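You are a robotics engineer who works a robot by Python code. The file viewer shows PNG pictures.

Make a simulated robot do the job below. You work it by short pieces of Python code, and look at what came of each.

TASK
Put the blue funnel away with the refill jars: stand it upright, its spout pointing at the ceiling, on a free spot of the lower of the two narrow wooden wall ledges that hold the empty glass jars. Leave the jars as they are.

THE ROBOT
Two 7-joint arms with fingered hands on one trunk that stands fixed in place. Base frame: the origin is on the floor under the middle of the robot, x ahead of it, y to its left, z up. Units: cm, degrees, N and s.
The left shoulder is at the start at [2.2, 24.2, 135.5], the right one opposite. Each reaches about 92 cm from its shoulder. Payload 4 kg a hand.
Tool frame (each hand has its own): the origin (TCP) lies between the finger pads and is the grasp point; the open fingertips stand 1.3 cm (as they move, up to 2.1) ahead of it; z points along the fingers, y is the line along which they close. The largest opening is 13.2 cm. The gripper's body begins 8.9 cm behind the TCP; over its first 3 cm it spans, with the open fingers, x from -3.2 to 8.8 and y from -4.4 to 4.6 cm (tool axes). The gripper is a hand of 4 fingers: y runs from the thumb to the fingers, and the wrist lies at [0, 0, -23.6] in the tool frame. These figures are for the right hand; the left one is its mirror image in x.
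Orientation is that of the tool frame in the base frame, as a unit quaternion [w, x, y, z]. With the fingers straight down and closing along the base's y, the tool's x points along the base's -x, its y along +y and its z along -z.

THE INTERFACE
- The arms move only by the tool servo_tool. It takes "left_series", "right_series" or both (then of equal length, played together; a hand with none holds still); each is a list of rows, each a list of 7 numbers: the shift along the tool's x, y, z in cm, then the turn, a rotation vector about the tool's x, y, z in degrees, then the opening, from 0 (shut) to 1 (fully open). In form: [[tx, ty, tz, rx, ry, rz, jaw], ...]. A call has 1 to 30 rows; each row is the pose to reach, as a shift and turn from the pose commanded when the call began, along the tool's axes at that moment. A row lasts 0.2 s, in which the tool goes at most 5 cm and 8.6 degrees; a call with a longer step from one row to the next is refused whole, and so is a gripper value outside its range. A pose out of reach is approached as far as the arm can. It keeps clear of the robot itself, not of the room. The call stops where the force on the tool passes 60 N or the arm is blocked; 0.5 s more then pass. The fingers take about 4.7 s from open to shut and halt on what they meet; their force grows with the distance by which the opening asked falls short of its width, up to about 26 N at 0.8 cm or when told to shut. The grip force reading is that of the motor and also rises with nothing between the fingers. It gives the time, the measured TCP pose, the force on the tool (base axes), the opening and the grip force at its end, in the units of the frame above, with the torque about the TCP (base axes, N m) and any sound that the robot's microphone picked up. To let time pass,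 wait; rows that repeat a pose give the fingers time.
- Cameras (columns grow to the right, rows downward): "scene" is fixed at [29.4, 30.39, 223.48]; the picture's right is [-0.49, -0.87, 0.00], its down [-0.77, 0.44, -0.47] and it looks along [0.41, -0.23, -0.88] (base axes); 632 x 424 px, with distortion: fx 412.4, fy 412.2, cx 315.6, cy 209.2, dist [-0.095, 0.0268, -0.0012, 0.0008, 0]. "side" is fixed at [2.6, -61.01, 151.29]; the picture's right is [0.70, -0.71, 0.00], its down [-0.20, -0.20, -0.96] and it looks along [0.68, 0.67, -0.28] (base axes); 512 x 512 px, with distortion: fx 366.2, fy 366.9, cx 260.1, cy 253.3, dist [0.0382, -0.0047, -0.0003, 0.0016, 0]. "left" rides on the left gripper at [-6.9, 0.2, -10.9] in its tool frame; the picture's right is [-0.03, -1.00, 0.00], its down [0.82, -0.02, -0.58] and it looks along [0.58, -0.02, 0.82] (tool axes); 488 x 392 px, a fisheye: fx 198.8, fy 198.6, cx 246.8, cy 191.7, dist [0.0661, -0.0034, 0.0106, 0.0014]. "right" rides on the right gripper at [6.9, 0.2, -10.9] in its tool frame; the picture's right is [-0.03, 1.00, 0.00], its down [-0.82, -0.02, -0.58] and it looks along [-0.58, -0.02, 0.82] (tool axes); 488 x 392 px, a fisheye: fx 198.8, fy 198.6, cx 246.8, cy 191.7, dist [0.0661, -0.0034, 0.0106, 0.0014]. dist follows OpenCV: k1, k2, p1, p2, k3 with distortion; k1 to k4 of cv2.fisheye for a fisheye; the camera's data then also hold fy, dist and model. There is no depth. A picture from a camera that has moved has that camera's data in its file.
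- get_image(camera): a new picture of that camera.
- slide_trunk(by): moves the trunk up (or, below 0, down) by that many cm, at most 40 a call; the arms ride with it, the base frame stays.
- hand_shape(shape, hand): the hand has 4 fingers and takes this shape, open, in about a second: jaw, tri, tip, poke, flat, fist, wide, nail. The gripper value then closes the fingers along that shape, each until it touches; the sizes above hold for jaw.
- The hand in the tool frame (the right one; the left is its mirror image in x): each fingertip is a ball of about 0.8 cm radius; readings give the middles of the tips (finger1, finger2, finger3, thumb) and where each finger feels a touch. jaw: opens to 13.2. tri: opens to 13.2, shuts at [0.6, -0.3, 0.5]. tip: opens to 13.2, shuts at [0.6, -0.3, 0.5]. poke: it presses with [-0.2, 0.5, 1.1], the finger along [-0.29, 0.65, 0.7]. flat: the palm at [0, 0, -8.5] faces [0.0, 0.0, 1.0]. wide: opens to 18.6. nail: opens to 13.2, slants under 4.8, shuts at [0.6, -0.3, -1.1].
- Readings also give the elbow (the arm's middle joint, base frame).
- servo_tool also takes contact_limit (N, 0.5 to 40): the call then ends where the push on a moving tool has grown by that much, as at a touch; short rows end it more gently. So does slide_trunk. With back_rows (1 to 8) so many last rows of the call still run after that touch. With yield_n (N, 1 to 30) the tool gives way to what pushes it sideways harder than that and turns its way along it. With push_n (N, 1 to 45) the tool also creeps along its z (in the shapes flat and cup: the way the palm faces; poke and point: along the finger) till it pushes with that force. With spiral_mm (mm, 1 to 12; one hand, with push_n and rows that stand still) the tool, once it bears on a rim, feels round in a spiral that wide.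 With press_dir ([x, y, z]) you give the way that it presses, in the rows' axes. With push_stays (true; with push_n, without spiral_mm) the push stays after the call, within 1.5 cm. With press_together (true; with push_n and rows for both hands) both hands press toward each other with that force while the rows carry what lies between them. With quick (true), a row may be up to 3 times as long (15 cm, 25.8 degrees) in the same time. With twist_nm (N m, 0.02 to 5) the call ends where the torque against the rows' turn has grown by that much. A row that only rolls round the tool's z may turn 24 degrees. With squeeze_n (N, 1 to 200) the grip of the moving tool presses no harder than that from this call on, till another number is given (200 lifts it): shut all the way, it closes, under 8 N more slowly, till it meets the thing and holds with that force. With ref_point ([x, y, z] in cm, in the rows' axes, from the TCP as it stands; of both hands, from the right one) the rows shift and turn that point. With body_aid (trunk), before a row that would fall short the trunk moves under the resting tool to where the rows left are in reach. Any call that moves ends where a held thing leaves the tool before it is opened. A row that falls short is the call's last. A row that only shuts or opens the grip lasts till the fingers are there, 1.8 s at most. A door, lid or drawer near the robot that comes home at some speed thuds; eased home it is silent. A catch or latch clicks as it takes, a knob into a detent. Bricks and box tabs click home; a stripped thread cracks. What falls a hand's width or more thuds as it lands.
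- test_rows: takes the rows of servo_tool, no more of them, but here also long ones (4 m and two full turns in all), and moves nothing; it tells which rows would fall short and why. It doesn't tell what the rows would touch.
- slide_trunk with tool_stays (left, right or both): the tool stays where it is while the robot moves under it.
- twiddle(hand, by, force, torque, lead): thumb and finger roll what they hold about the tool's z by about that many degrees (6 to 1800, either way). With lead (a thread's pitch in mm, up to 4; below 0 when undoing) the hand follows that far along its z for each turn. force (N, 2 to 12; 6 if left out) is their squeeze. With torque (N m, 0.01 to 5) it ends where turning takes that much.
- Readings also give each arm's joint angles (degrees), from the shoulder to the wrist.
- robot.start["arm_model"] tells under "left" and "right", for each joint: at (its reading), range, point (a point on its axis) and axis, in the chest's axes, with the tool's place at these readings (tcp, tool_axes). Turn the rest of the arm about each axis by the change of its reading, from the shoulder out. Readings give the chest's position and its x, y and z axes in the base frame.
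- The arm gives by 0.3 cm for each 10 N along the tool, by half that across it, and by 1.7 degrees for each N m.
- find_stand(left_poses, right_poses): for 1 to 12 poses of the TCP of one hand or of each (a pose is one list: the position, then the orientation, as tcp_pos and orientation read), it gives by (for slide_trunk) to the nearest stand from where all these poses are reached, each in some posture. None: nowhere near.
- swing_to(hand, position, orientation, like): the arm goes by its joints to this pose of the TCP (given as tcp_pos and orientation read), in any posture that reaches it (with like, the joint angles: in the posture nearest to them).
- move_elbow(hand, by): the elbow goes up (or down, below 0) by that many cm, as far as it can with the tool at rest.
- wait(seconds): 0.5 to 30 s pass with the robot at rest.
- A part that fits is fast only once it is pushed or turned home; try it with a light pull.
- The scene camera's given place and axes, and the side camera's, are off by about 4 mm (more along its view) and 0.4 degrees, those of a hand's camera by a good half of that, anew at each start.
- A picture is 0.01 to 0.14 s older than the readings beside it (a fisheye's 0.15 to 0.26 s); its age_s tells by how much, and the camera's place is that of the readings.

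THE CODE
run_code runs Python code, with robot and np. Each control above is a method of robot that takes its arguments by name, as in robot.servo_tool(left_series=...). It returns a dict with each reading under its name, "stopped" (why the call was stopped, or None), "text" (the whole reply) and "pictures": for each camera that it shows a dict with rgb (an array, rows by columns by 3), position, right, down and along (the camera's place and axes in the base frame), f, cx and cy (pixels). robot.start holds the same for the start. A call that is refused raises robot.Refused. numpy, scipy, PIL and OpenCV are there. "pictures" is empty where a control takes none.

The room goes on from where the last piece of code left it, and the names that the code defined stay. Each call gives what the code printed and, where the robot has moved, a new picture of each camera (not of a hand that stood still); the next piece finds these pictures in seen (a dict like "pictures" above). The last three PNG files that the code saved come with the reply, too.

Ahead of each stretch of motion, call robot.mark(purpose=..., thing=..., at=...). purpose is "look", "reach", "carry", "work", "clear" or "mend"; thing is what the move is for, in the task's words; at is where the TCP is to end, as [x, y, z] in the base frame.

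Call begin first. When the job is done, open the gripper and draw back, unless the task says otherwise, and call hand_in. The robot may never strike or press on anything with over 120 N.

Request:
begin()

```text
The code runs in /workdir/runs/start0.
time: 0.0
left_tcp_pos: [45.28, 22.33, 153.54]
left_orientation: [0.001, -0.002, 1.0, 0.0]
left_force: [-0.6, 0.8, 0.0]
left_wrist_torque: [0.01, -0.03, -0.02]
left_opening: 13.19
left_gripper_force: 0.1
left_shape: jaw
left_fingertips: [[-1.8, 7.42, 0.54], [1.86, 7.44, 0.45], [1.74, -7.38, 0.51], [-1.79, -7.43, 0.48]]
left_joint angles: [146.0, 28.5, -111.5, 67.1, 132.1, -115.2, 129.0]
left_elbow: [21.63, 38.8, 161.54]
right_tcp_pos: [30.41, -12.06, 161.47]
right_orientation: [0.001, 0.001, 1.0, 0.001]
right_force: [-0.4, 0.0, 0.7]
right_wrist_torque: [0.01, -0.01, 0.0]
right_opening: 13.2
right_gripper_force: 0.0
right_shape: jaw
right_fingertips: [[1.81, 7.38, 0.49], [-1.88, 7.44, 0.46], [-1.75, -7.44, 0.5], [1.8, -7.41, 0.5]]
right_joint angles: [168.0, 18.7, -119.8, 73.0, 157.7, -115.2, -40.0]
right_elbow: [11.21, -33.08, 169.05]
trunk travel left (down, up): [-58.1, 17.4]
chest position: [0.35, -0.02, 135.43]
chest axes: [[1.0, 0.0004, -0.0098], [-0.0004, 1.0, 0.0], [0.0098, 0.0, 1.0]]
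at 0 s; pictures: scene, right, left, side
```

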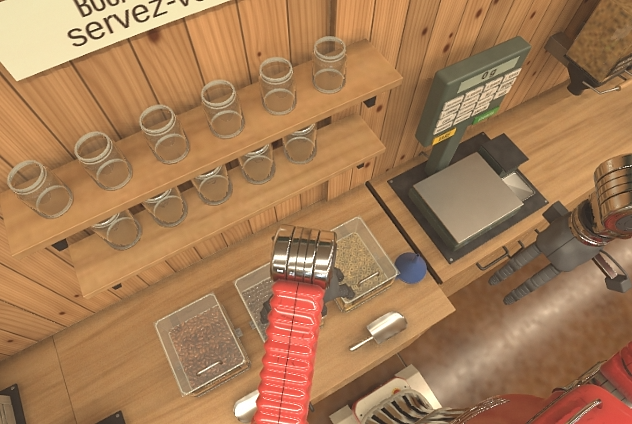

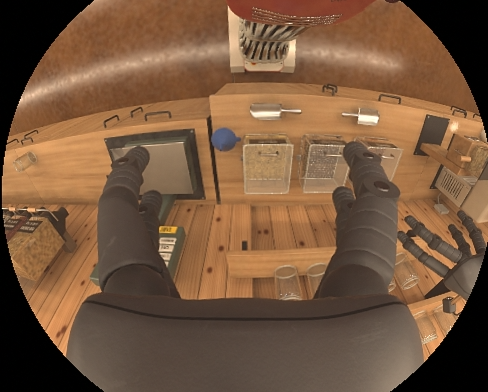

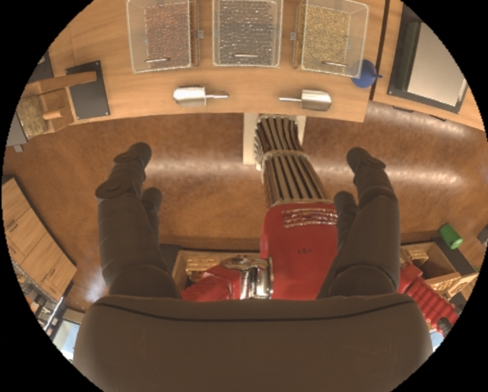

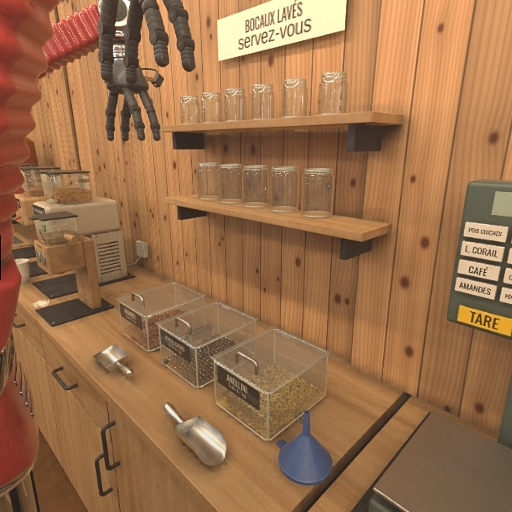

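```python
import cv2, json
from PIL import Image
S=robot.start
print(S.keys())
P=S['pictures']
for k,v in P.items():
    print(k,{a:(b if a!='rgb' else b.shape) for a,b in v.items()})
print(S['arm_model'])
def crop(p,box,s,name):
    im=Image.fromarray(p['rgb']).crop(box); im=im.resize((im.width*s,im.height*s),Image.BICUBIC); im.save(name)
crop(P['side'],(250,390,370,510),8,'a.png')
crop(P['scene'],(360,220,460,310),9,'b.png')
crop(P['side'],(260,50,430,280),5,'c.png')
```

```text
dict_keys(['stopped', 'text', 'time', 'left_tcp_pos', 'left_orientation', 'left_force', 'left_wrist_torque', 'left_opening', 'left_gripper_force', 'left_shape', 'left_fingertips', 'left_joint angles', 'left_elbow', 'right_tcp_pos', 'right_orientation', 'right_force', 'right_wrist_torque', 'right_opening', 'right_gripper_force', 'right_shape', 'right_fingertips', 'right_joint angles', 'right_elbow', 'trunk travel left (down, up)', 'chest position', 'chest axes', 'pictures', 'arm_model'])
scene {'position': array([ 29.4 ,  30.39, 223.48]), 'right': array([-0.4942, -0.8694,  0.    ]), 'down': array([-0.7662,  0.4355, -0.4726]), 'along': array([ 0.4109, -0.2335, -0.8813]), 'f': 412.4, 'cx': 315.6, 'cy': 209.2, 'fy': 412.2, 'dist': array([-0.095 ,  0.0268, -0.0012,  0.0008,  0.    ]), 'model': 'radial', 'age_s': 0.02, 'rgb': (424, 632, 3)}
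right {'position': array([ 23.47, -11.8 , 172.29]), 'right': array([0.0245, 0.9997, 0.0027]), 'down': array([ 0.8165, -0.0217,  0.5768]), 'along': array([ 0.5768, -0.0119, -0.8168]), 'f': 198.8, 'cx': 246.8, 'cy': 191.7, 'fy': 198.6, 'dist': array([ 0.0661, -0.0034,  0.0106,  0.0014]), 'model': 'fisheye', 'age_s': 0.17, 'rgb': (392, 488, 3)}
left {'position': array([ 52.22,  22.56, 164.45]), 'right': array([ 0.0278, -0.9996, -0.    ]), 'down': array([-0.8152, -0.0228,  0.5788]), 'along': array([-0.5785, -0.0161, -0.8155]), 'f': 198.8, 'cx': 246.8, 'cy': 191.7, 'fy': 198.6, 'dist': array([ 0.0661, -0.0034,  0.0106,  0.0014]), 'model': 'fisheye', 'age_s': 0.228, 'rgb': (392, 488, 3)}
side {'position': array([  2.6 , -61.01, 151.29]), 'right': array([ 0.7025, -0.7116,  0.    ]), 'down': array([-0.2011, -0.1985, -0.9592]), 'along': array([ 0.6826,  0.6739, -0.2826]), 'f': 366.2, 'cx': 260.1, 'cy': 253.3, 'fy': 366.9, 'dist': array([ 0.0382, -0.0047, -0.0003,  0.0016,  0.    ]), 'model': 'radial', 'age_s': 0.02, 'rgb': (512, 512, 3)}
{'left': {'at': [146.03, 28.51, -111.53, 67.14, 132.1, -115.23, 128.99], 'range': [[-66.0, 170.0], [-23.0, 147.0], [-147.0, 147.0], [2.0, 144.0], [-164.0, 164.0], [-115.0, 115.0], [-172.0, 172.0]], 'point': [[1.92, 17.04, 0.15], [1.92, 24.24, 0.15], [7.12, 29.3, 7.88], [20.97, 38.59, 26.43], [29.01, 35.0, 32.84], [44.53, 22.4, 42.47], [44.59, 22.39, 36.97]], 'axis': [[0.0, -1.0, 0.0], [-0.8296, 0.0, 0.5583], [-0.4906, -0.4773, -0.7291], [0.6739, 0.3226, -0.6647], [-0.6996, 0.5678, -0.4338], [-0.628, -0.7782, -0.0057], [-0.0101, 0.0008, 0.9999]], 'slides': [False, False, False, False, False, False, False], 'tcp': [44.77, 22.38, 18.84], 'tool_axes': [[-0.9999, -0.0015, -0.0101], [-0.0015, 1.0, -0.0008], [0.0101, -0.0008, -0.9999]]}, 'right': {'at':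 [168.0, 18.7, -119.76, 72.99, 157.69, -115.25, -39.97], 'range': [[-66.0, 170.0], [-23.0, 147.0], [-147.0, 147.0], [2.0, 144.0], [-164.0, 164.0], [-115.0, 115.0], [-172.0, 172.0]], 'point': [[1.92, -17.04, 0.15], [1.92, -24.24, 0.15], [4.0, -27.64, 9.98], [10.53, -33.04, 33.44], [16.65, -27.49, 40.54], [29.45, -12.12, 50.16], [29.51, -12.12, 44.66]], 'axis': [[0.0, -1.0, 0.0], [0.9783, 0.0, -0.2073], [0.1963, -0.3206, 0.9267], [-0.8163, 0.4701, 0.3356], [0.5769, 0.6925, 0.4331], [0.7661, -0.6426, 0.0071], [0.0101, 0.0011, -0.9999]], 'slides': [False, False, False, False, False, False, False], 'tcp': [29.69, -12.1, 26.52], 'tool_axes': [[-0.9999, 0.0004, -0.0101], [0.0004, 1.0, 0.0011], [0.0101, 0.0011, -0.9999]]}}
at 0 s; pictures: a.png, b.png, c.png
```

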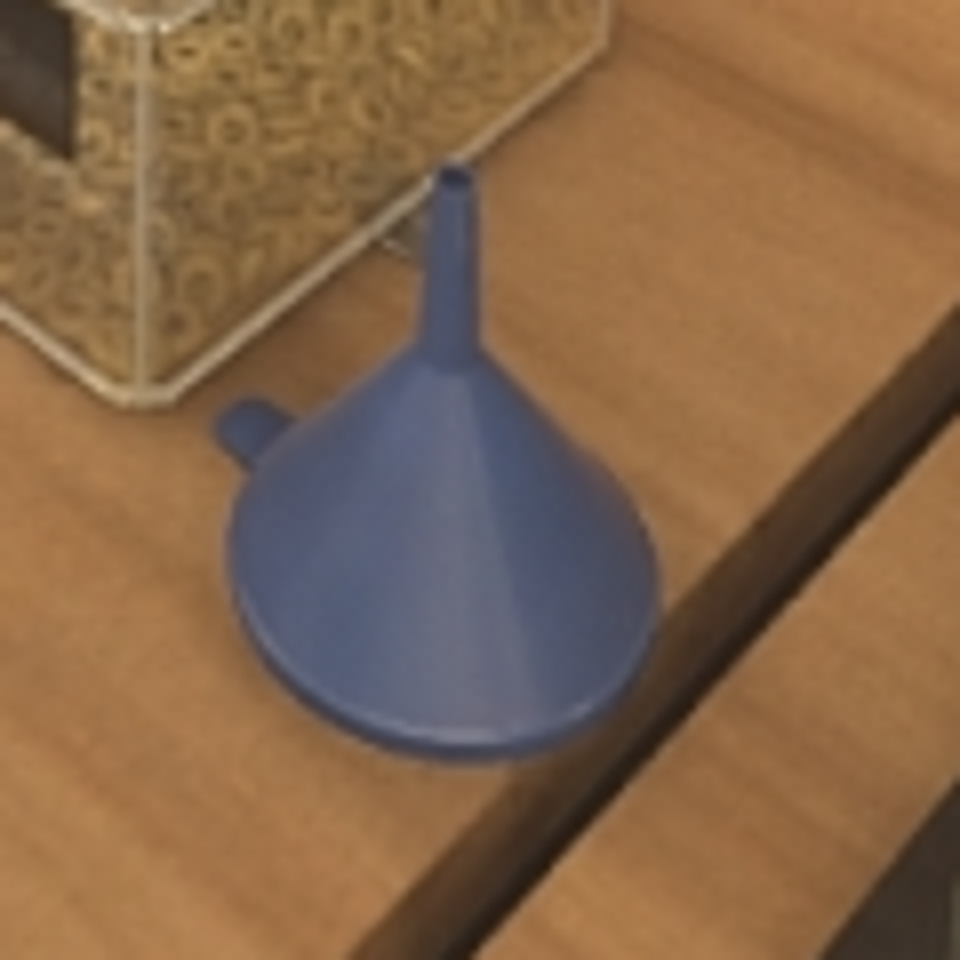

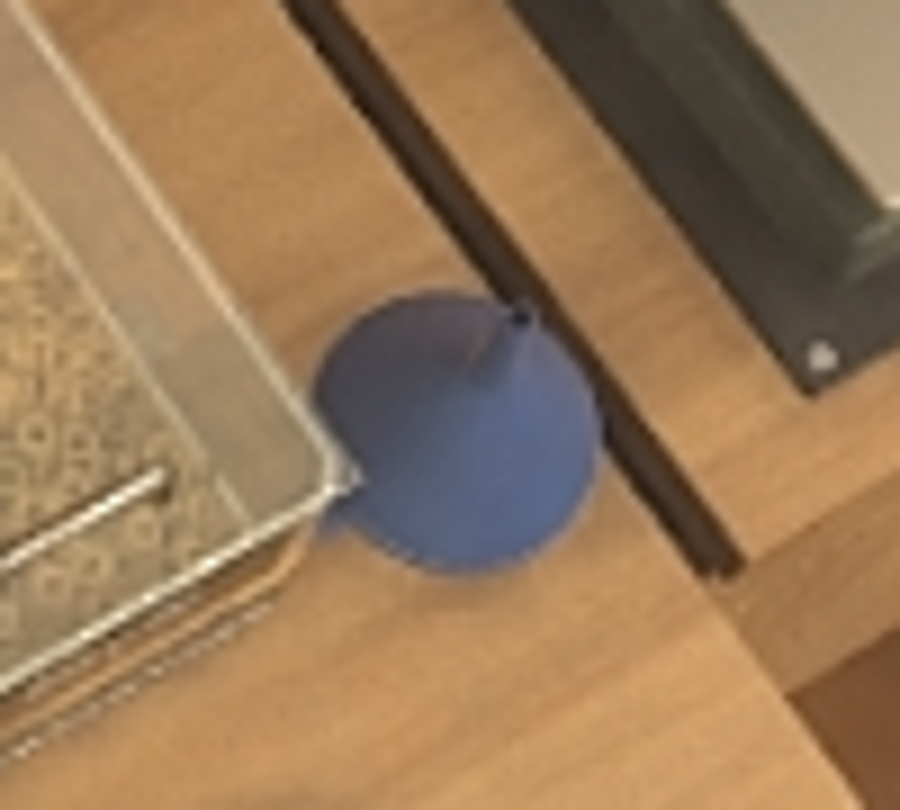

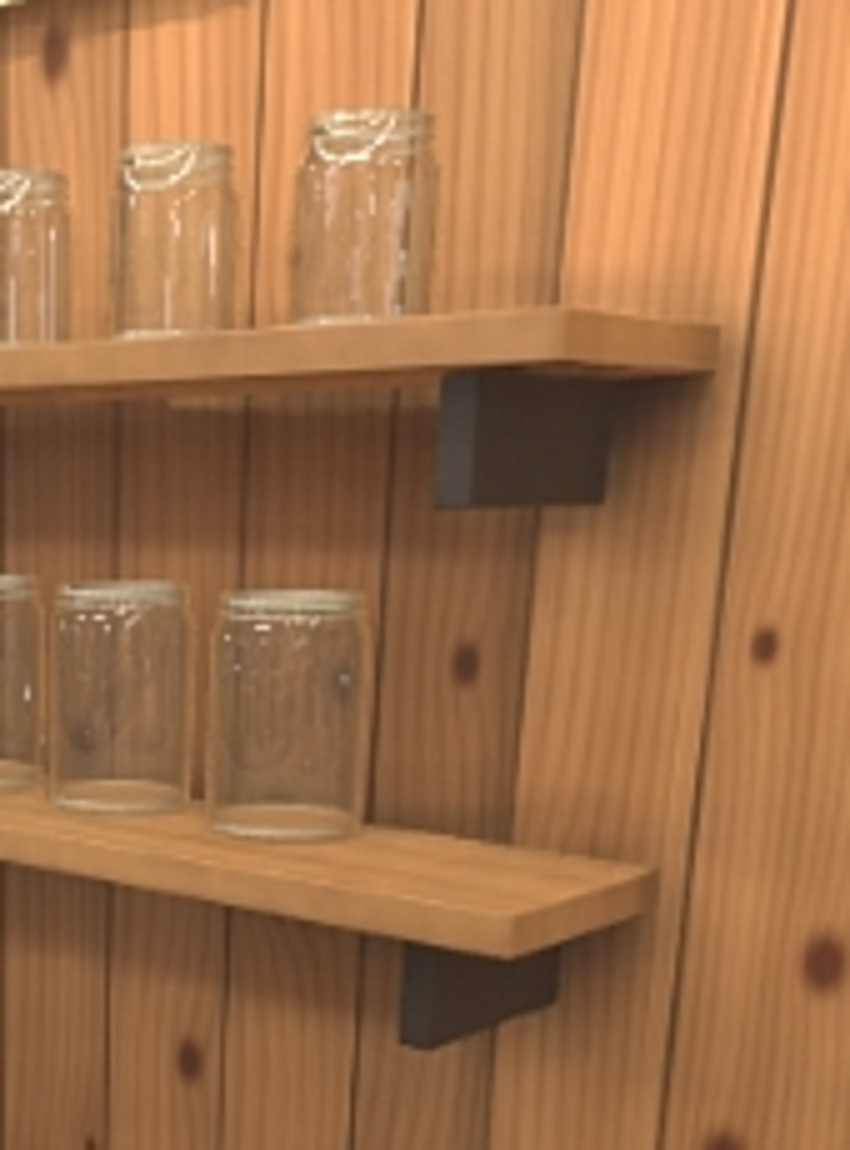

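```python
crop(P['scene'],(260,20,420,200),6,'a.png')
crop(P['right'],(190,100,340,310),5,'b.png')
crop(P['left'],(290,0,410,130),7,'c.png')
```

```text
at 0 s; pictures: a.png, b.png, c.png
```

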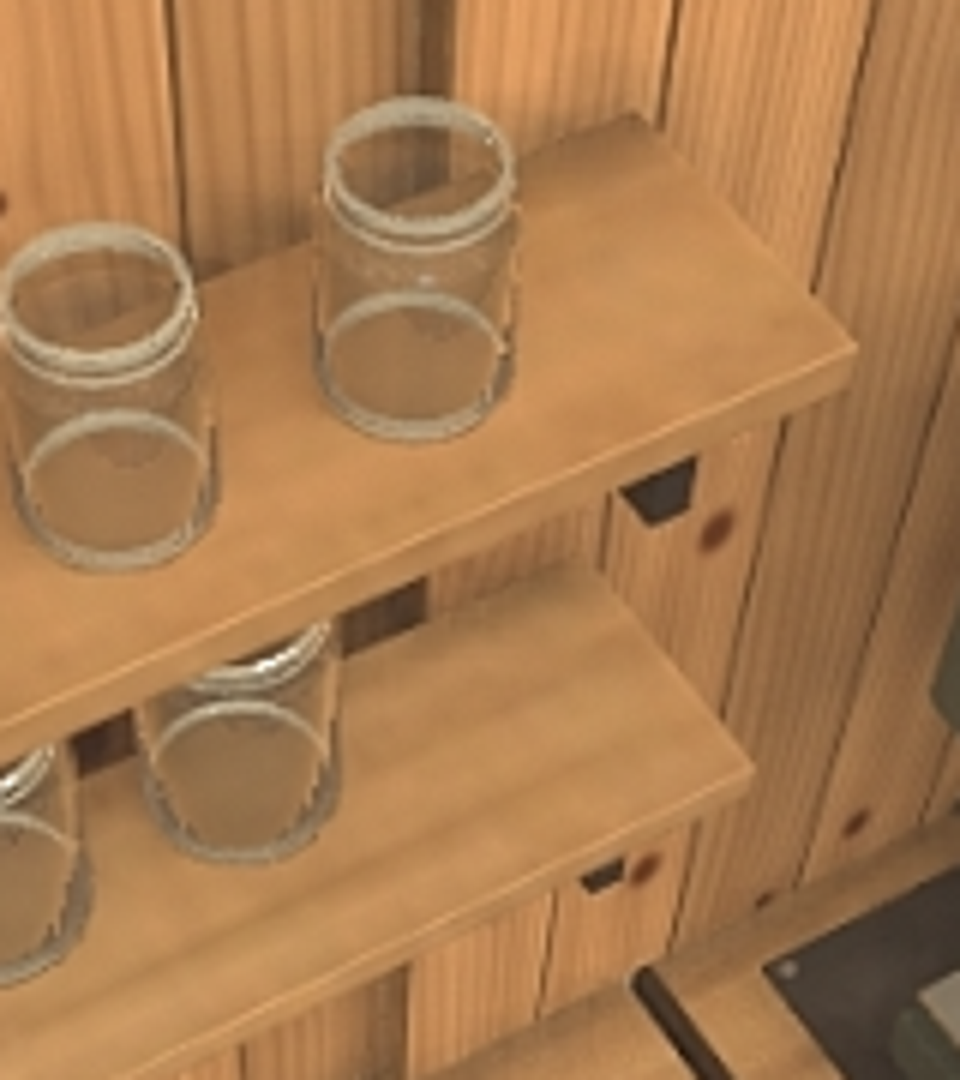

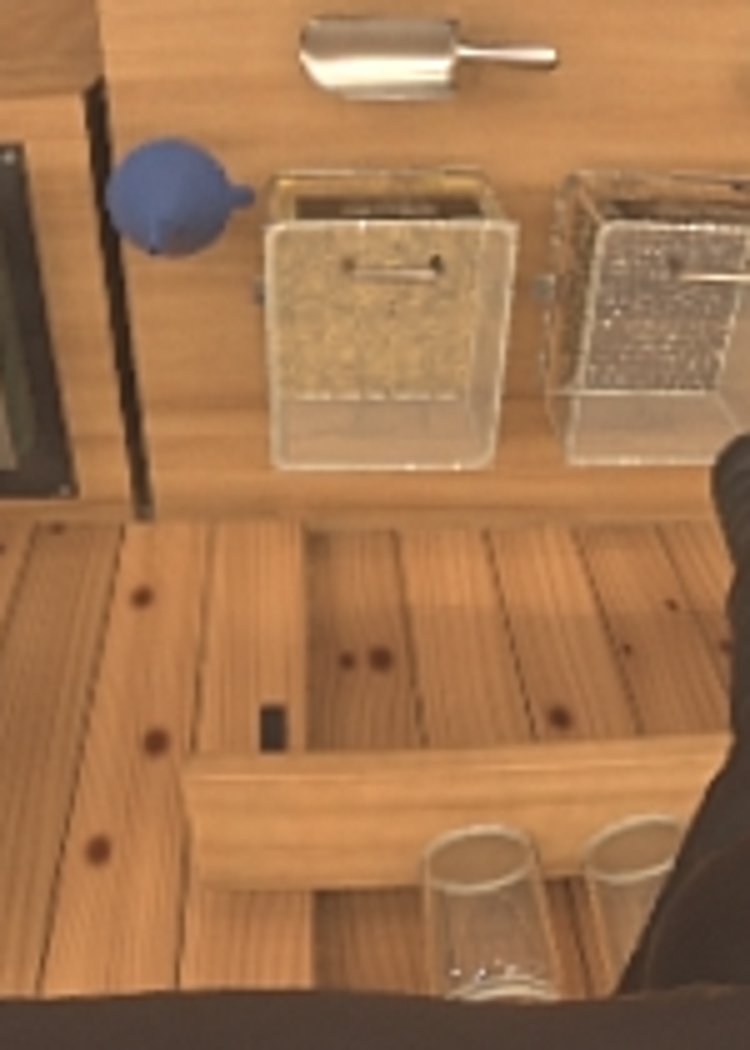

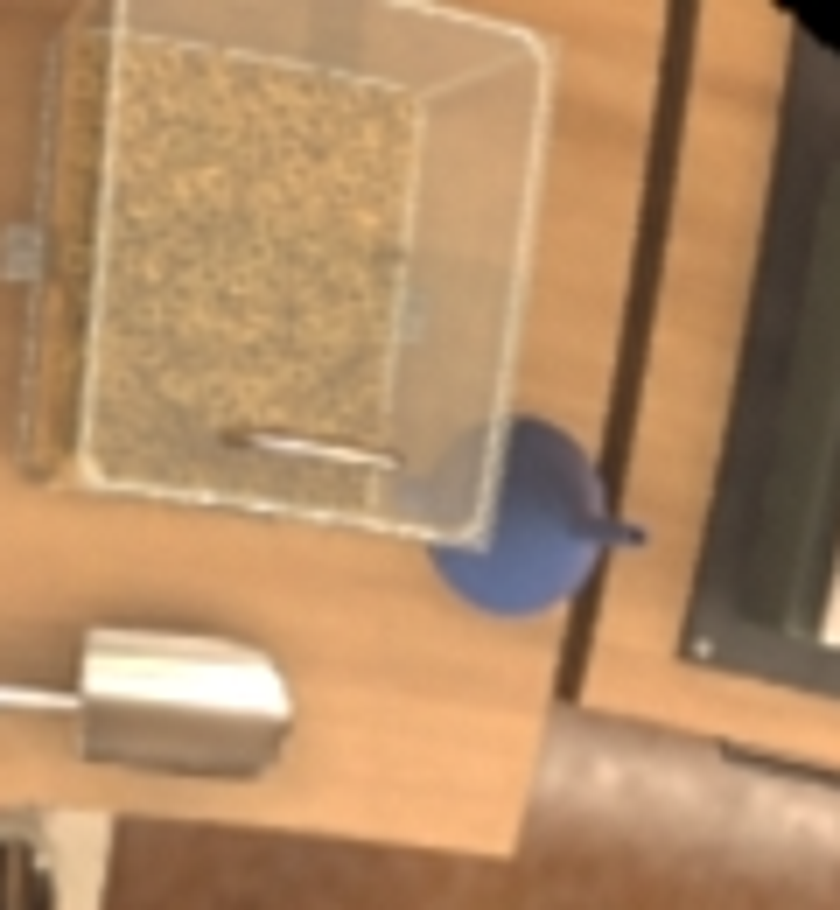

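```python
from scipy.spatial.transform import Rotation as Rot
np.set_printoptions(precision=2,suppress=True)
def KD(p): return np.array([[p['f'],0,p['cx']],[0,p['fy'],p['cy']],[0,0,1.]]),np.array(p['dist'],float)
def CR(p): return np.array([p['right'],p['down'],p['along']]).T
def ray(p,uv):
    K,D=KD(p); a=np.array(uv,float).reshape(1,1,2)
    n=(cv2.fisheye.undistortPoints(a,K,D) if p['model']=='fisheye' else cv2.undistortPoints(a,K,D)).ravel()
    d=CR(p)@np.array([n[0],n[1],1]); return np.array(p['position']),d/np.linalg.norm(d)
def proj(p,X):
    K,D=KD(p); X=(np.atleast_2d(X)-p['position'])@CR(p)
    X=X.reshape(-1,1,3).astype(float)
    f=cv2.fisheye.projectPoints if p['model']=='fisheye' else cv2.projectPoints
    return f(X,np.zeros(3),np.zeros(3),K,D)[0].reshape(-1,2)
def tri(obs):
    A=np.zeros((3,3));b=np.zeros(3)
    rs=[ray(p,uv) for p,uv in obs]
    for o,d in rs:
        M=np.eye(3)-np.outer(d,d);A+=M;b+=M@o
    X=np.linalg.solve(A,b)
    return X,np.array([np.linalg.norm(np.cross(X-o,d)) for o,d in rs])
def onz(p,uv,z):
    o,d=ray(p,uv); return o+d*(z-o[2])/d[2]
def c(x0,y0,s,u,v): return (x0+u/s-0.5,y0+v/s-0.5)
sd,sc,rr,ll=P['side'],P['scene'],P['right'],P['left']
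print('tip',tri([(sd,c(250,390,8,455,178)),(sc,c(360,220,9,520,318)),(rr,c(190,100,5,154,249)),(ll,c(290,0,7,637,536))]))
print('tab',tri([(sd,c(250,390,8,245,422)),(rr,c(190,100,5,245,196)),(ll,c(290,0,7,410,495))]))
print('center',tri([(sd,c(250,390,8,444,580)),(sc,c(360,220,9,457,432)),(rr,c(190,100,5,171,197)),(ll,c(290,0,7,517,515))]))
print('low front',tri([(sd,c(260,50,5,515,915)),(sc,c(260,20,6,752,768)),(rr,c(190,100,5,186,787))]))
print('low back',tri([(sd,c(260,50,5,657,868)),(sc,c(260,20,6,588,560)),(rr,c(190,100,5,203,888))]))
print('up front',tri([(sd,c(260,50,5,567,307)),(sc,c(260,20,6,856,347))]))
print('up back',tri([(sd,c(260,50,5,720,325)),(sc,c(260,20,6,640,115))]))
print('jar',tri([(sd,c(260,50,5,286,822)),(sc,c(260,20,6,242,780)),(rr,c(190,100,5,480,858))]))
print('upper bracket',tri([(sd,c(260,50,5,470,508)),(sc,c(260,20,6,688,510))]))
print('bin top front right',tri([(sd,c(250,390,8,145,25)),(sc,c(360,220,9,340,480)),(rr,c(190,100,5,270,225)),(ll,c(290,0,7,482,540))]))
print('bin top back right',tri([(sd,(328,353)),(rr,c(190,100,5,272,465)),(ll,c(290,0,7,548,38))]))
print('counter corner',tri([(sc,(455,309)),(rr,(209,95)),(ll,c(290,0,7,515,857))]))
```

```text
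tip (array([ 55.26, -22.98,  98.25]), array([0.36, 1.32, 0.62, 0.42]))
tab (array([ 54.71, -16.05,  86.26]), array([0.08, 0.04, 0.07]))
center (array([ 55.28, -23.13,  85.82]), array([0.48, 1.36, 0.58, 0.37]))
low front (array([ 78.97, -19.66, 131.91]), array([0.44, 0.44, 0.23]))
low back (array([ 93.01, -19.71, 131.89]), array([0.39, 0.57, 0.45]))
up front (array([ 78.85, -19.44, 158.19]), array([0.25, 0.25]))
up back (array([ 93.37, -19.49, 158.17]), array([0.27, 0.27]))
jar (array([ 89.51,   1.23, 132.08]), array([0.31, 0.69, 0.52]))
upper bracket (array([ 80.82, -14.5 , 150.08]), array([0.38, 0.38]))
bin top front right (array([ 53.3 , -13.67,  98.99]), array([0.32, 1.29, 0.7 , 0.4 ]))
bin top back right (array([ 76.17, -13.82,  98.6 ]), array([0.27, 0.44, 0.29]))
counter corner (array([ 35.32, -27.57,  86.86]), array([1.27, 0.98, 0.31]))
at 0 s; pictures: none, as the robot has not moved
```

```python
tip,e=tri([(sd,c(250,390,8,455,178)),(rr,c(190,100,5,154,249)),(ll,c(290,0,7,637,536))]);print(tip,e)
print(tri([(sd,c(250,390,8,444,580)),(rr,c(190,100,5,171,197)),(ll,c(290,0,7,517,515))]))
def overlay(p,box,s,name,ctr,prof,extra=[]):
    im=Image.fromarray(p['rgb']).crop(box); im=np.array(im.resize((im.width*s,im.height*s),Image.BICUBIC))
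    t=np.linspace(0,2*np.pi,60)
    for r,z in prof:
        X=np.c_[ctr[0]+r*np.cos(t),ctr[1]+r*np.sin(t),z+0*t]
        uv=(proj(p,X)+0.5-box[:2])*s
        cv2.polylines(im,[uv.round().astype(np.int32)],True,(0,255,0),1)
    for X in extra:
        uv=(proj(p,np.array(X,float))+0.5-box[:2])*s
        if len(uv)==1: cv2.circle(im,tuple(uv[0].round().astype(int).tolist()),3,(255,0,0),-1)
        else: cv2.polylines(im,[uv.round().astype(np.int32)],False,(255,0,0),1)
    Image.fromarray(im).save(name)
overlay(sd,(250,390,370,510),8,'a.png',tip,[(0.5,tip[2]),(0.75,93.4),(5.5,86.7),(5.5,86.1)])
crop(sd,(85,0,215,150),7,'b.png')
crop(sc,(480,140,632,320),6,'c.png')
```

```text
[ 54.74 -22.93  98.3 ] [0.1  0.18 0.11]
(array([ 54.8 , -23.02,  85.81]), array([0.05, 0.16, 0.18]))
at 0 s; pictures: a.png, b.png, c.png
```

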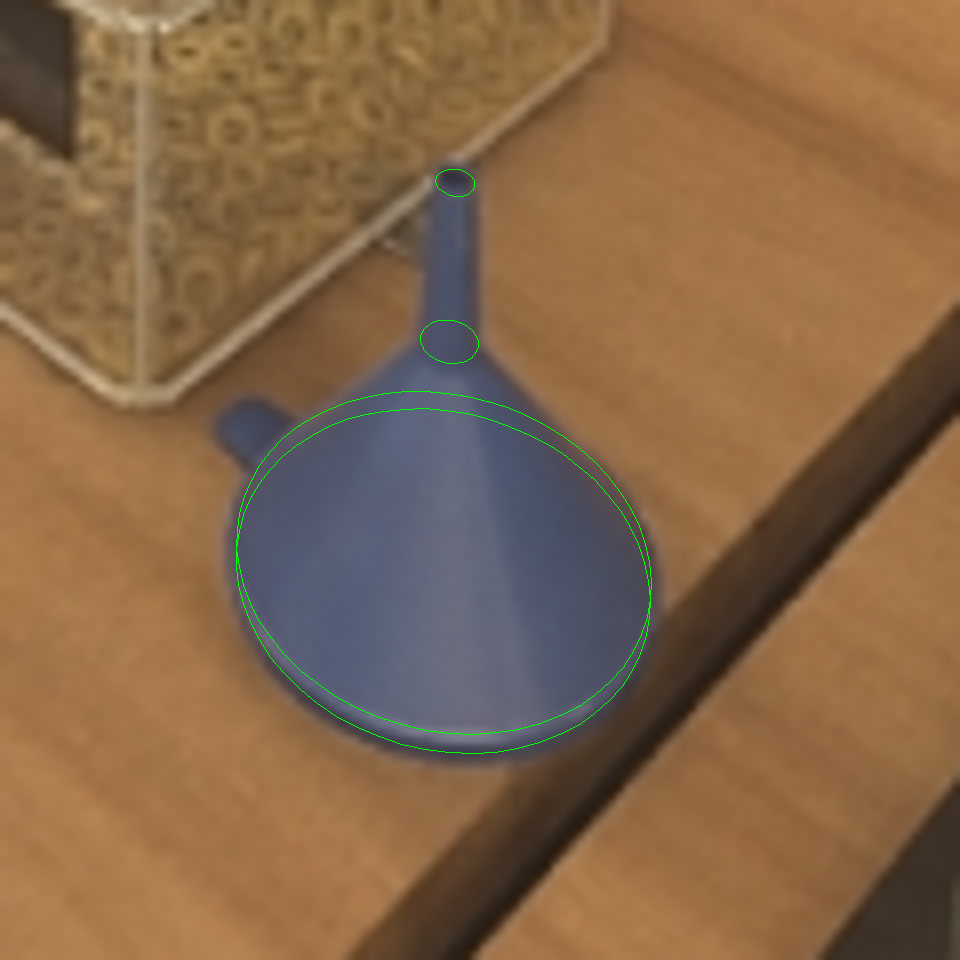

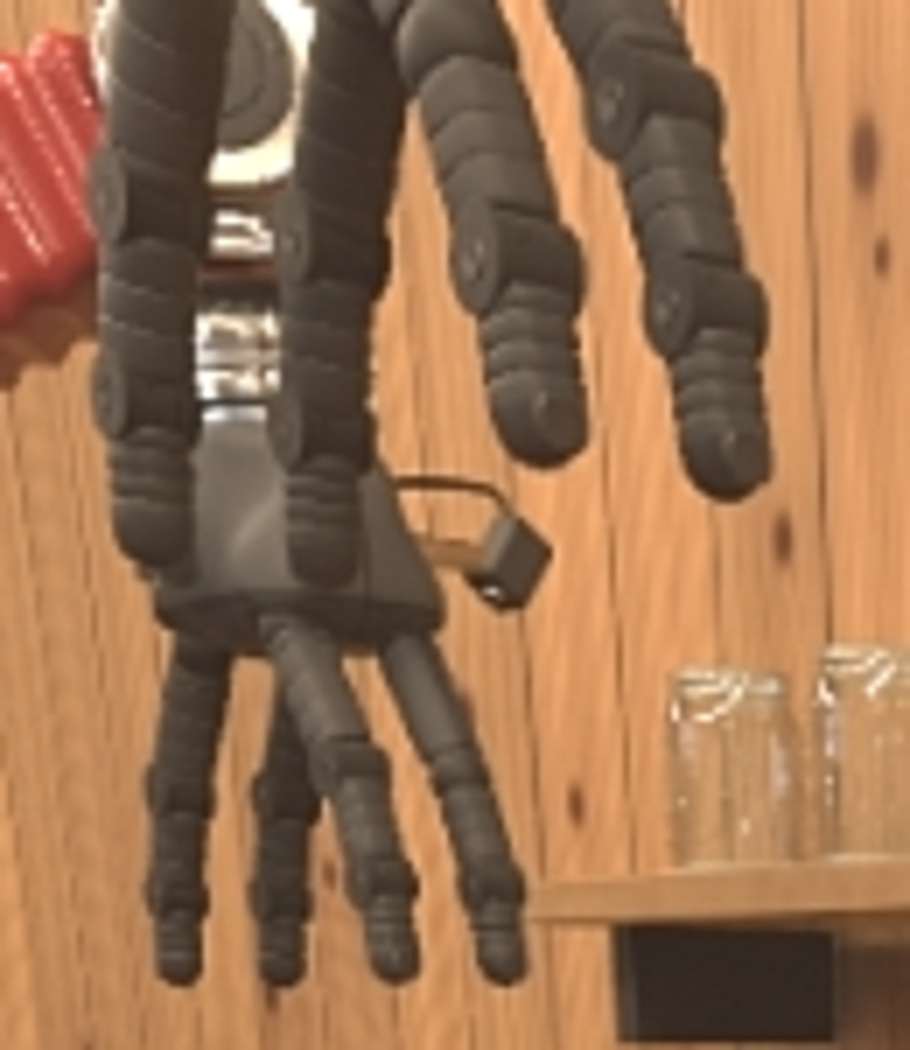

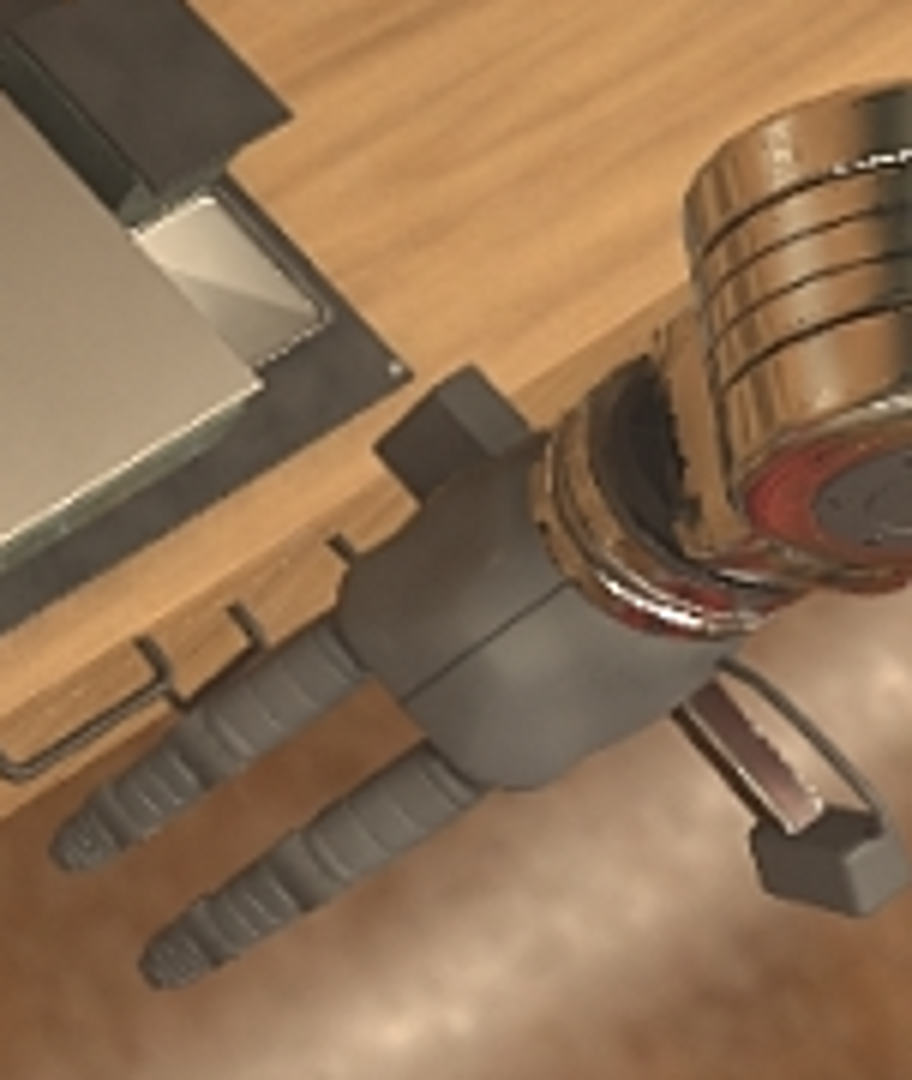

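```python
from scipy.optimize import least_squares
AM=S['arm_model']['right']
chest=np.array(S['chest position']); CA=np.array(S['chest axes']).T
def fk(q):
    T=np.eye(4); pts=[]
    for i in range(7):
        p=np.array(AM['point'][i]);a=np.array(AM['axis'][i]);a=a/np.linalg.norm(a)
        pts.append(T[:3,:3]@p+T[:3,3])
        R=Rot.from_rotvec(a*np.radians(q[i]-AM['at'][i])).as_matrix()
        M=np.eye(4);M[:3,:3]=R;M[:3,3]=p-R@p;T=T@M
    p=T[:3,:3]@np.array(AM['tcp'])+T[:3,3];R=T[:3,:3]@np.array(AM['tool_axes']).T
    return chest+CA@p,CA@R,[chest+CA@x for x in pts]
q0=np.array(S['right_joint angles']);print(fk(q0)[:2])
def Rh(yaw,pitch=0):
    B=np.array([[0,0,1],[0,-1,0],[1,0,0.]]).T
    return Rot.from_euler('ZY',[yaw,pitch],degrees=True).as_matrix()@B
def quat(R):
    x,y,z,w=Rot.from_matrix(R).as_quat();return [float(w),float(x),float(y),float(z)]
def Rq(q): return Rot.from_quat([q[1],q[2],q[3],q[0]]).as_matrix()
lo,hi=np.array(AM['range']).T
def ik(p,R,qs,w=0.002,qref=None):
    qref=qs if qref is None else qref
    def f(q):
        a,b,_=fk(q);return np.r_[a-p,30*Rot.from_matrix(b@R.T).as_rotvec(),w*(q-qref)]
    r=least_squares(f,np.clip(qs,lo+1,hi-1),bounds=(lo,hi));return r.x,np.linalg.norm(r.fun[:6])
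pre=np.array([44,-23,99.]);Rg=Rh(0)
rng=np.random.default_rng(0)
for i in range(12):
    q,e=ik(pre,Rg,rng.uniform(lo,hi),qref=q0)
    if e<0.3: print(q,fk(q)[2][3])
print(robot.find_stand(right_poses=[list(pre)+quat(Rg),[54.8,-23,95.85]+quat(Rg),[86,-12,142]+quat(Rh(15)),[68,-17,145]+quat(Rh(15))]))
```

```text
(array([ 30.33, -12.1 , 161.65]), array([[-1., -0.,  0.],
       [-0.,  1.,  0.],
       [-0.,  0., -1.]]))
[  45.41   51.24 -112.8   117.11  119.98   89.68   29.64] [ 18.64 -50.04 117.47]
[  70.44   35.74 -147.    117.07  -43.4  -109.73 -134.46] [ 29.28 -43.54 122.95]
[  70.44   35.74 -147.    117.07  -43.4  -109.73 -134.46] [ 29.28 -43.54 122.95]
[  45.41   51.24 -112.8   117.11  119.98   89.68   29.64] [ 18.64 -50.04 117.47]
[  70.44   35.74 -147.    117.07  -43.4  -109.73 -134.46] [ 29.28 -43.54 122.95]
[  70.44   35.74 -147.    117.07  -43.4  -109.73 -134.46] [ 29.28 -43.54 122.95]
[  70.44   35.74 -147.    117.07  -43.4  -109.73 -134.46] [ 29.28 -43.54 122.95]
[  70.44   35.74 -147.    117.07  -43.4  -109.73 -134.46] [ 29.28 -43.54 122.95]
[  70.44   35.74 -147.    117.07  -43.4  -109.73 -134.46] [ 29.28 -43.54 122.95]
[-28.51  -3.01  -0.06 117.11 143.48  -2.35 -56.17] [-12.16 -22.41 103.19]
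[  70.44   35.74 -147.    117.07  -43.4  -109.73 -134.46] [ 29.28 -43.54 122.95]
[  45.41   51.24 -112.8   117.11  119.97   89.68   29.64] [ 18.64 -50.04 117.47]
{'stopped': None, 'text': 'by: 0.0', 'by': 0.0, 'pictures': {}}
at 0 s; pictures: scene, side
```

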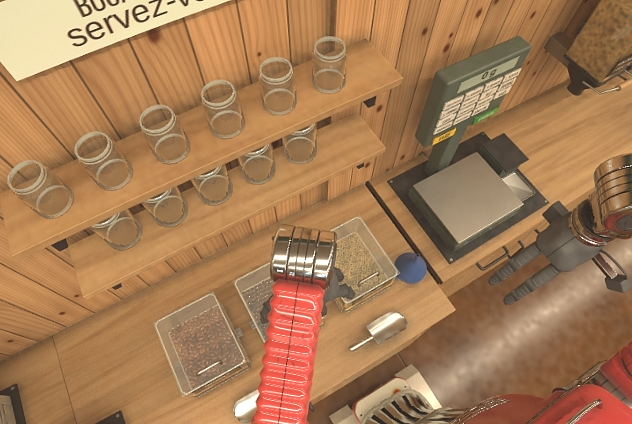

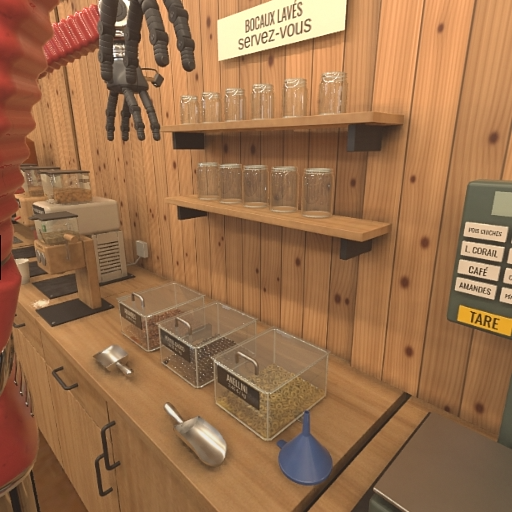

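```python
def ike(p,R,qs,el):
    def f(q):
        a,b,pts=fk(q);return np.r_[a-p,30*Rot.from_matrix(b@R.T).as_rotvec(),0.02*(pts[3]-el)]
    r=least_squares(f,np.clip(qs,lo+1,hi-1),bounds=(lo,hi));return r.x,np.linalg.norm(r.fun[:6])
for nm,p,R,el in [('pre',pre,Rg,[-5,-38,105]),('grasp',[54.8,-23,95.85],Rg,[0,-38,105]),('mid',[58,-21,120],Rh(5),[0,-40,105]),('front',[68,-17,145],Rh(12),[20,-40,115]),('place',[86,-12,142],Rh(15),[30,-35,125])]:
    got=[]
    for i in range(14):
        q,e=ike(np.array(p),R,np.r_[0,20,-20,100,rng.uniform(lo,hi)[4:]],np.array(el))
        if e<0.2 and not any(np.abs(q-g).max()<3 for g in got): got.append(q);print(nm,q,fk(q)[2][3])
```

```text
pre [-21.97  27.58 -23.83 117.11  95.41  32.55   9.86] [ -7.32 -39.53 104.99]
pre [ -21.97   27.58  -23.81  117.09  -84.62  -32.53 -170.09] [ -7.32 -39.53 104.99]
pre [-28.5   -2.18  -0.6  117.11 164.    -1.96 -76.21] [-12.16 -22.89 103.17]
grasp [ -3.86  24.19 -27.36  98.48  97.01  29.33  14.  ] [  2.51 -37.46 102.61]
grasp [  -3.85   24.19  -27.34   98.46  -83.04  -29.32 -165.94] [  2.51 -37.46 102.61]
grasp [-10.31  -2.34   0.23  98.49 164.    -2.44 -76.28] [ -1.33 -22.83 100.28]
mid [ 10.6   27.79 -20.5  127.39 164.    45.17 -48.52] [ 10.7  -39.79 104.77]
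mid [   5.76  -16.85    7.95  127.36 -164.     45.03 -119.18] [  8.42 -14.42 102.01]
mid [  9.19  24.09 -17.6  127.36 -13.63 -44.09 125.72] [ 10.12 -37.84 103.72]
front [ 56.98  24.59 -25.13 110.92  15.99 -64.37 118.4 ] [ 31.08 -37.77 119.82]
front [  56.97   24.59  -25.1   110.95 -163.98   64.38  -61.63] [ 31.08 -37.78 119.82]
place [ 75.26  15.08 -43.02  61.83  20.88 -31.47 118.1 ] [ 36.34 -31.42 128.61]
place [  75.25   15.08  -42.99   61.85 -159.09   31.49  -61.95] [ 36.34 -31.42 128.6 ]
place [ 104.36   22.91 -105.9    61.81    8.69  -21.93 -172.  ] [ 35.23 -35.28 142.81]
at 0 s; pictures: none, as the robot has not moved
```

```python
qs=np.array([-10,15,-15,105,-10,-15,110.])
for yaw,pit in [(10,5),(15,5),(15,10)]:
    R=Rh(yaw,pit);g=np.array([54.8,-23,95.85]);pr=g-11*R[:,2]+[0,0,4]
    print(yaw,pit,pr)
    q=qs
    for nm,p,el in [('pre',pr,[-5,-37,105]),('grasp',g,[0,-37,105]),('mid',[58,-21,120],[0,-38,105]),('front',[68,-17,145],[20,-38,115]),('place',[86,-12,142],[30,-35,125])]:
        q,e=ike(np.array(p),R,q,np.array(el));print(nm,q,round(e,2),fk(q)[2][3])
        if nm=='pre': qp=q
    if (yaw,pit)==(15,5):
        for t in np.linspace(0,1,11):
            a,b,pts=fk(q0+(qp-q0)*t);print('   ',a,b[:,2],b[:,0],pts[3],pts[5])
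# scale
print('scale platter corner',tri([(sd,(430,414)),(rr,(192,193))]), tri([(sd,(373,487)),(rr,(184,142))]))
crop(rr,(90,80,310,220),5,'a.png');crop(sd,(330,380,512,512),5,'b.png')
```

```text
10 5 [ 44.01 -24.9  100.81]
pre [-27.9   24.53  -7.09 123.11 -41.41 -10.17 149.44] 0.0 [-10.41 -38.6  105.67]
grasp [ -7.03  23.56 -17.57 101.58 -60.76 -10.73 171.32] 0.0 [  0.89 -37.54 102.67]
mid [  9.74  22.16 -11.73 128.41   4.05 -47.7  110.51] 0.01 [ 10.55 -37.01 103.49]
front [ 59.08  20.99 -23.33 109.88  16.1  -72.77 115.53] 0.01 [ 32.3  -35.77 120.53]
place [ 77.48  13.06 -43.52  61.31  16.75 -40.62 122.09] 0.0 [ 36.81 -30.17 129.86]
15 5 [ 44.22 -25.84 100.81]
pre [-28.16  23.04  -0.99 121.5   43.14  -5.94  66.34] 0.0 [-10.64 -38.06 105.52]
grasp [ -7.36  23.45 -14.21 100.55 -33.12  -2.69 143.71] 0.0 [  0.76 -37.64 102.72]
mid [  9.18  22.94  -8.41 127.39  15.28 -45.   102.34] 0.0 [ 10.23 -37.62 103.65]
front [ 58.24  22.03 -20.78 109.15  23.14 -69.69 111.  ] 0.01 [ 31.89 -36.5  120.28]
place [ 76.99  13.98 -41.32  60.51  26.19 -37.42 112.19] 0.0 [ 36.67 -30.81 129.67]
    [ 30.33 -12.1  161.65] [ 0.  0. -1.] [-1. -0. -0.] [ 11.22 -33.06 168.77] [ 30.32 -12.14 185.29]
    [ 38.53  -6.91 151.63] [-0.05  0.05 -1.  ] [-1.    0.04  0.05] [ 21.37 -33.07 164.16] [ 39.65  -8.2  175.21]
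    [ 42.98  -1.02 141.65] [-0.09  0.2  -0.98] [-0.99  0.08  0.11] [ 29.46 -33.2  156.57] [ 45.23  -5.64 164.73]
    [ 44.64   5.03 133.52] [-0.14  0.41 -0.9 ] [-0.97  0.14  0.22] [ 34.66 -33.46 146.81] [ 48.05  -4.62 154.83]
    [ 45.27  10.13 128.09] [-0.16  0.65 -0.74] [-0.9   0.21  0.38] [ 36.46 -33.84 135.92] [ 49.11  -5.21 145.67]
    [ 46.65  12.83 124.83] [-0.1   0.85 -0.51] [-0.76  0.27  0.59] [ 34.64 -34.34 125.03] [ 48.9   -7.33 136.97]
    [ 49.46  11.84 121.97] [ 0.09  0.96 -0.27] [-0.54  0.27  0.79] [ 29.4  -34.95 115.31] [ 47.36 -10.82 128.37]
    [ 52.63   6.52 117.68] [ 0.36  0.93 -0.09] [-0.3   0.21  0.93] [ 21.27 -35.64 107.82] [ 44.05 -15.4  119.92]
    [ 53.84  -2.69 111.54] [ 0.65  0.76 -0.03] [-0.09  0.11  0.99] [ 11.12 -36.41 103.4 ] [ 38.54 -20.71 112.19]
    [ 51.08 -14.26 105.06] [ 0.86  0.51 -0.05] [0.04 0.03 1.  ] [  0.07 -37.22 102.59] [ 30.8  -26.35 106.16]
    [ 44.22 -25.84 100.81] [ 0.96  0.26 -0.09] [0.08 0.02 1.  ] [-10.64 -38.06 105.52] [ 21.47 -31.93 102.87]
15 10 [ 44.34 -25.8  101.76]
pre [-27.6   22.52   0.9  126.16  29.29 -16.21  80.93] 0.0 [-10.38 -37.85 105.32]
grasp [ -7.32  23.37 -12.99 103.88   8.47 -10.42 102.33] 0.0 [  0.8  -37.65 102.72]
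mid [ 11.99  22.86  -8.22 128.35  17.51 -53.5  101.71] 0.01 [ 11.79 -37.59 104.07]
front [ 61.36  21.33 -20.77 107.32  25.82 -75.81 110.  ] 0.01 [ 32.8  -36.09 121.84]
place [ 79.15  12.63 -39.91  58.18  29.98 -43.1  107.79] 0.01 [ 37.   -30.05 130.99]
scale platter corner (array([ 78.12, -39.58,  94.36]), array([0.43, 0.43])) (array([ 52.4 , -39.17,  93.86]), array([0.2, 0.2]))
at 0 s; pictures: a.png, b.png
```

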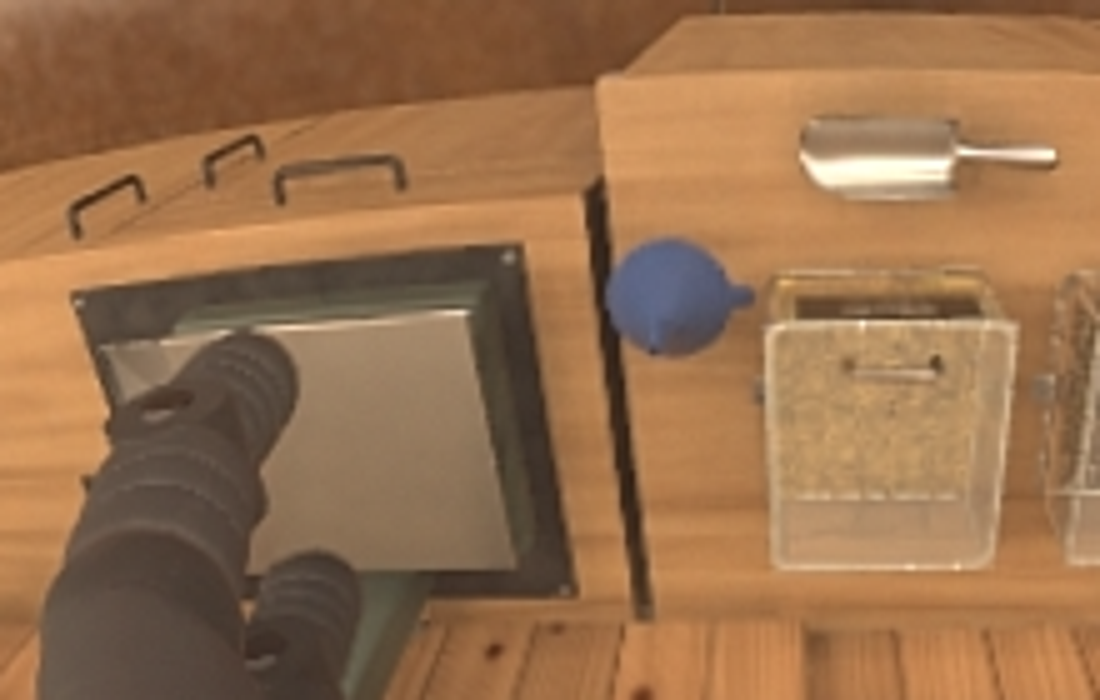

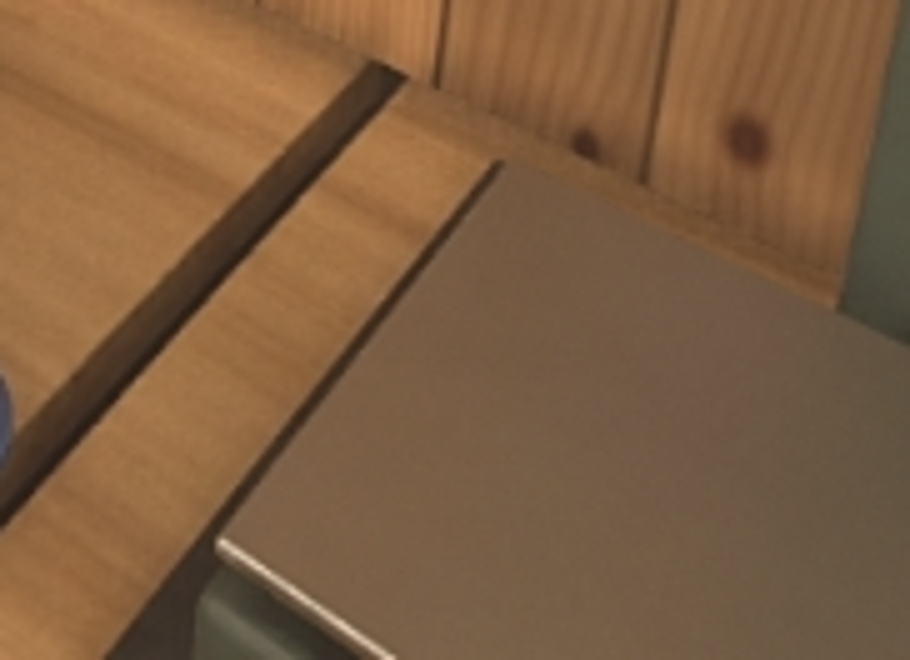

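```python
cur_p=np.array(S['right_tcp_pos']);cur_R=Rq(S['right_orientation'])
def rows_from(poses,p0,R0):
    return [list(map(float,np.r_[R0.T@(p-p0),np.degrees(Rot.from_matrix(R0.T@R).as_rotvec()),j])) for p,R,j in poses]
def ease(n,a=0.2):
    t=(np.arange(n)+0.5)/n;v=np.minimum(1,np.minimum(t,1-t)/a);return np.cumsum(v)/v.sum()
def bez(Ps,t):
    Ps=[np.array(x,float) for x in Ps]
    while len(Ps)>1: Ps=[a*(1-t)+b*t for a,b in zip(Ps[:-1],Ps[1:])]
    return Ps[0]
Rg=Rh(12,8);g=np.array([54.8,-23,95.85]);pre=g-8*Rg[:,2]+[0,0,1.5]
rv=Rot.from_matrix(Rg@cur_R.T).as_rotvec();print(np.degrees(rv),np.degrees(np.linalg.norm(rv)))
if rv[0]<0: rv=rv/np.linalg.norm(rv)*(np.linalg.norm(rv)-2*np.pi)
poses=[(bez([cur_p,[45,-12,140],[42,-26,112],pre],t),Rot.from_rotvec(rv*t).as_matrix()@cur_R,1-0.62*t) for t in ease(29,0.17)]
q=q0.copy()
for i,(p,R,j) in enumerate(poses):
    q,e=ik(p,R,q,w=0.01)
    if i%2==0: print(p,R[:,2],q,round(e,2),fk(q)[2][3])
rows=rows_from(poses,cur_p,cur_R)
print(robot.test_rows(right_series=rows)['text'])
```

```text
[ 111.93   11.78 -128.47] 170.79723500352597
[ 30.59 -12.06 161.2 ] [ 0.    0.01 -1.  ] [ 167.9    19.13 -120.09   73.95  157.76 -114.07  -39.35] 0.0 [ 11.28 -33.32 168.68]
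[ 32.   -12.11 159.  ] [-0.    0.08 -1.  ] [ 167.27   21.94 -121.92   78.46  158.61 -108.17  -35.5 ] 0.0 [ 11.61 -35.04 168.07]
[ 34.46 -12.47 154.49] [ 0.01  0.21 -0.98] [ 166.36   27.91 -125.79   87.72  159.32  -96.1   -28.56] 0.0 [ 11.96 -38.6  166.56]
[ 36.96 -13.33 148.78] [ 0.04  0.36 -0.93] [ 165.75   35.73 -131.22   99.13  158.56  -80.91  -21.01] 0.0 [ 11.91 -43.02 164.11]
[ 38.92 -14.53 142.96] [ 0.11  0.49 -0.86] [ 165.57   43.81 -137.85  110.04  155.98  -65.6   -14.2 ] 0.0 [ 11.45 -47.24 161.01]
[ 40.44 -15.99 137.1 ] [ 0.19  0.6  -0.78] [ 165.81   51.8  -146.36  119.81  151.53  -50.28   -7.96] 0.0 [ 10.66 -50.98 157.36]
[ 41.61 -17.6  131.29] [ 0.3   0.67 -0.68] [ 159.32   65.34 -147.    127.78  134.9   -39.67    6.98] 0.01 [ 10.59 -55.69 149.81]
[ 42.51 -19.25 125.58] [ 0.42  0.7  -0.57] [ 149.84   78.15 -147.    133.25  115.21  -30.84   22.2 ] 0.01 [  9.06 -58.52 141.91]
[ 43.24 -20.86 120.05] [ 0.54  0.7  -0.47] [ 137.1    86.46 -147.    135.7    95.16  -19.09   37.33] 0.02 [  6.82 -59.45 136.6 ]
[ 43.89 -22.31 114.78] [ 0.66  0.66 -0.37] [ 108.54   88.31 -132.92  134.96   30.88   -5.61   99.9 ] 0.4 [  6.09 -59.54 134.59]
[ 44.53 -23.5  109.84] [ 0.77  0.57 -0.28] [ 21.45  83.13 -57.14 132.6  -42.45 -16.13 172.  ] 0.44 [  6.29 -59.05 129.81]
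[ 45.27 -24.34 105.3 ] [ 0.86  0.46 -0.21] [-11.86  66.9  -26.95 127.5  -47.63 -17.76 172.  ] 0.01 [  1.73 -56.24 120.17]
[ 46.13 -24.72 101.39] [ 0.93  0.33 -0.16] [-16.9   50.97 -22.17 122.25 -51.12 -18.77 172.  ] 0.01 [ -1.92 -51.   112.6 ]
[ 46.8  -24.7   99.16] [ 0.96  0.24 -0.14] [-18.22  40.58 -19.66 118.71 -53.26 -18.78 172.  ] 0.0 [ -3.8  -46.48 108.56]
[ 47.05 -24.65  98.46] [ 0.97  0.21 -0.14] [-18.45  37.08 -18.81 117.51 -54.   -18.71 172.  ] 0.0 [ -4.32 -44.79 107.37]
every row is in reach
right fingertips at the last pose, as now bent (base frame): [[49.1, -31.8, 100.3], [48.6, -31.9, 96.7], [45.5, -17.4, 96.7], [46.0, -17.3, 100.3]]
at 0 s; pictures: scene, side
```

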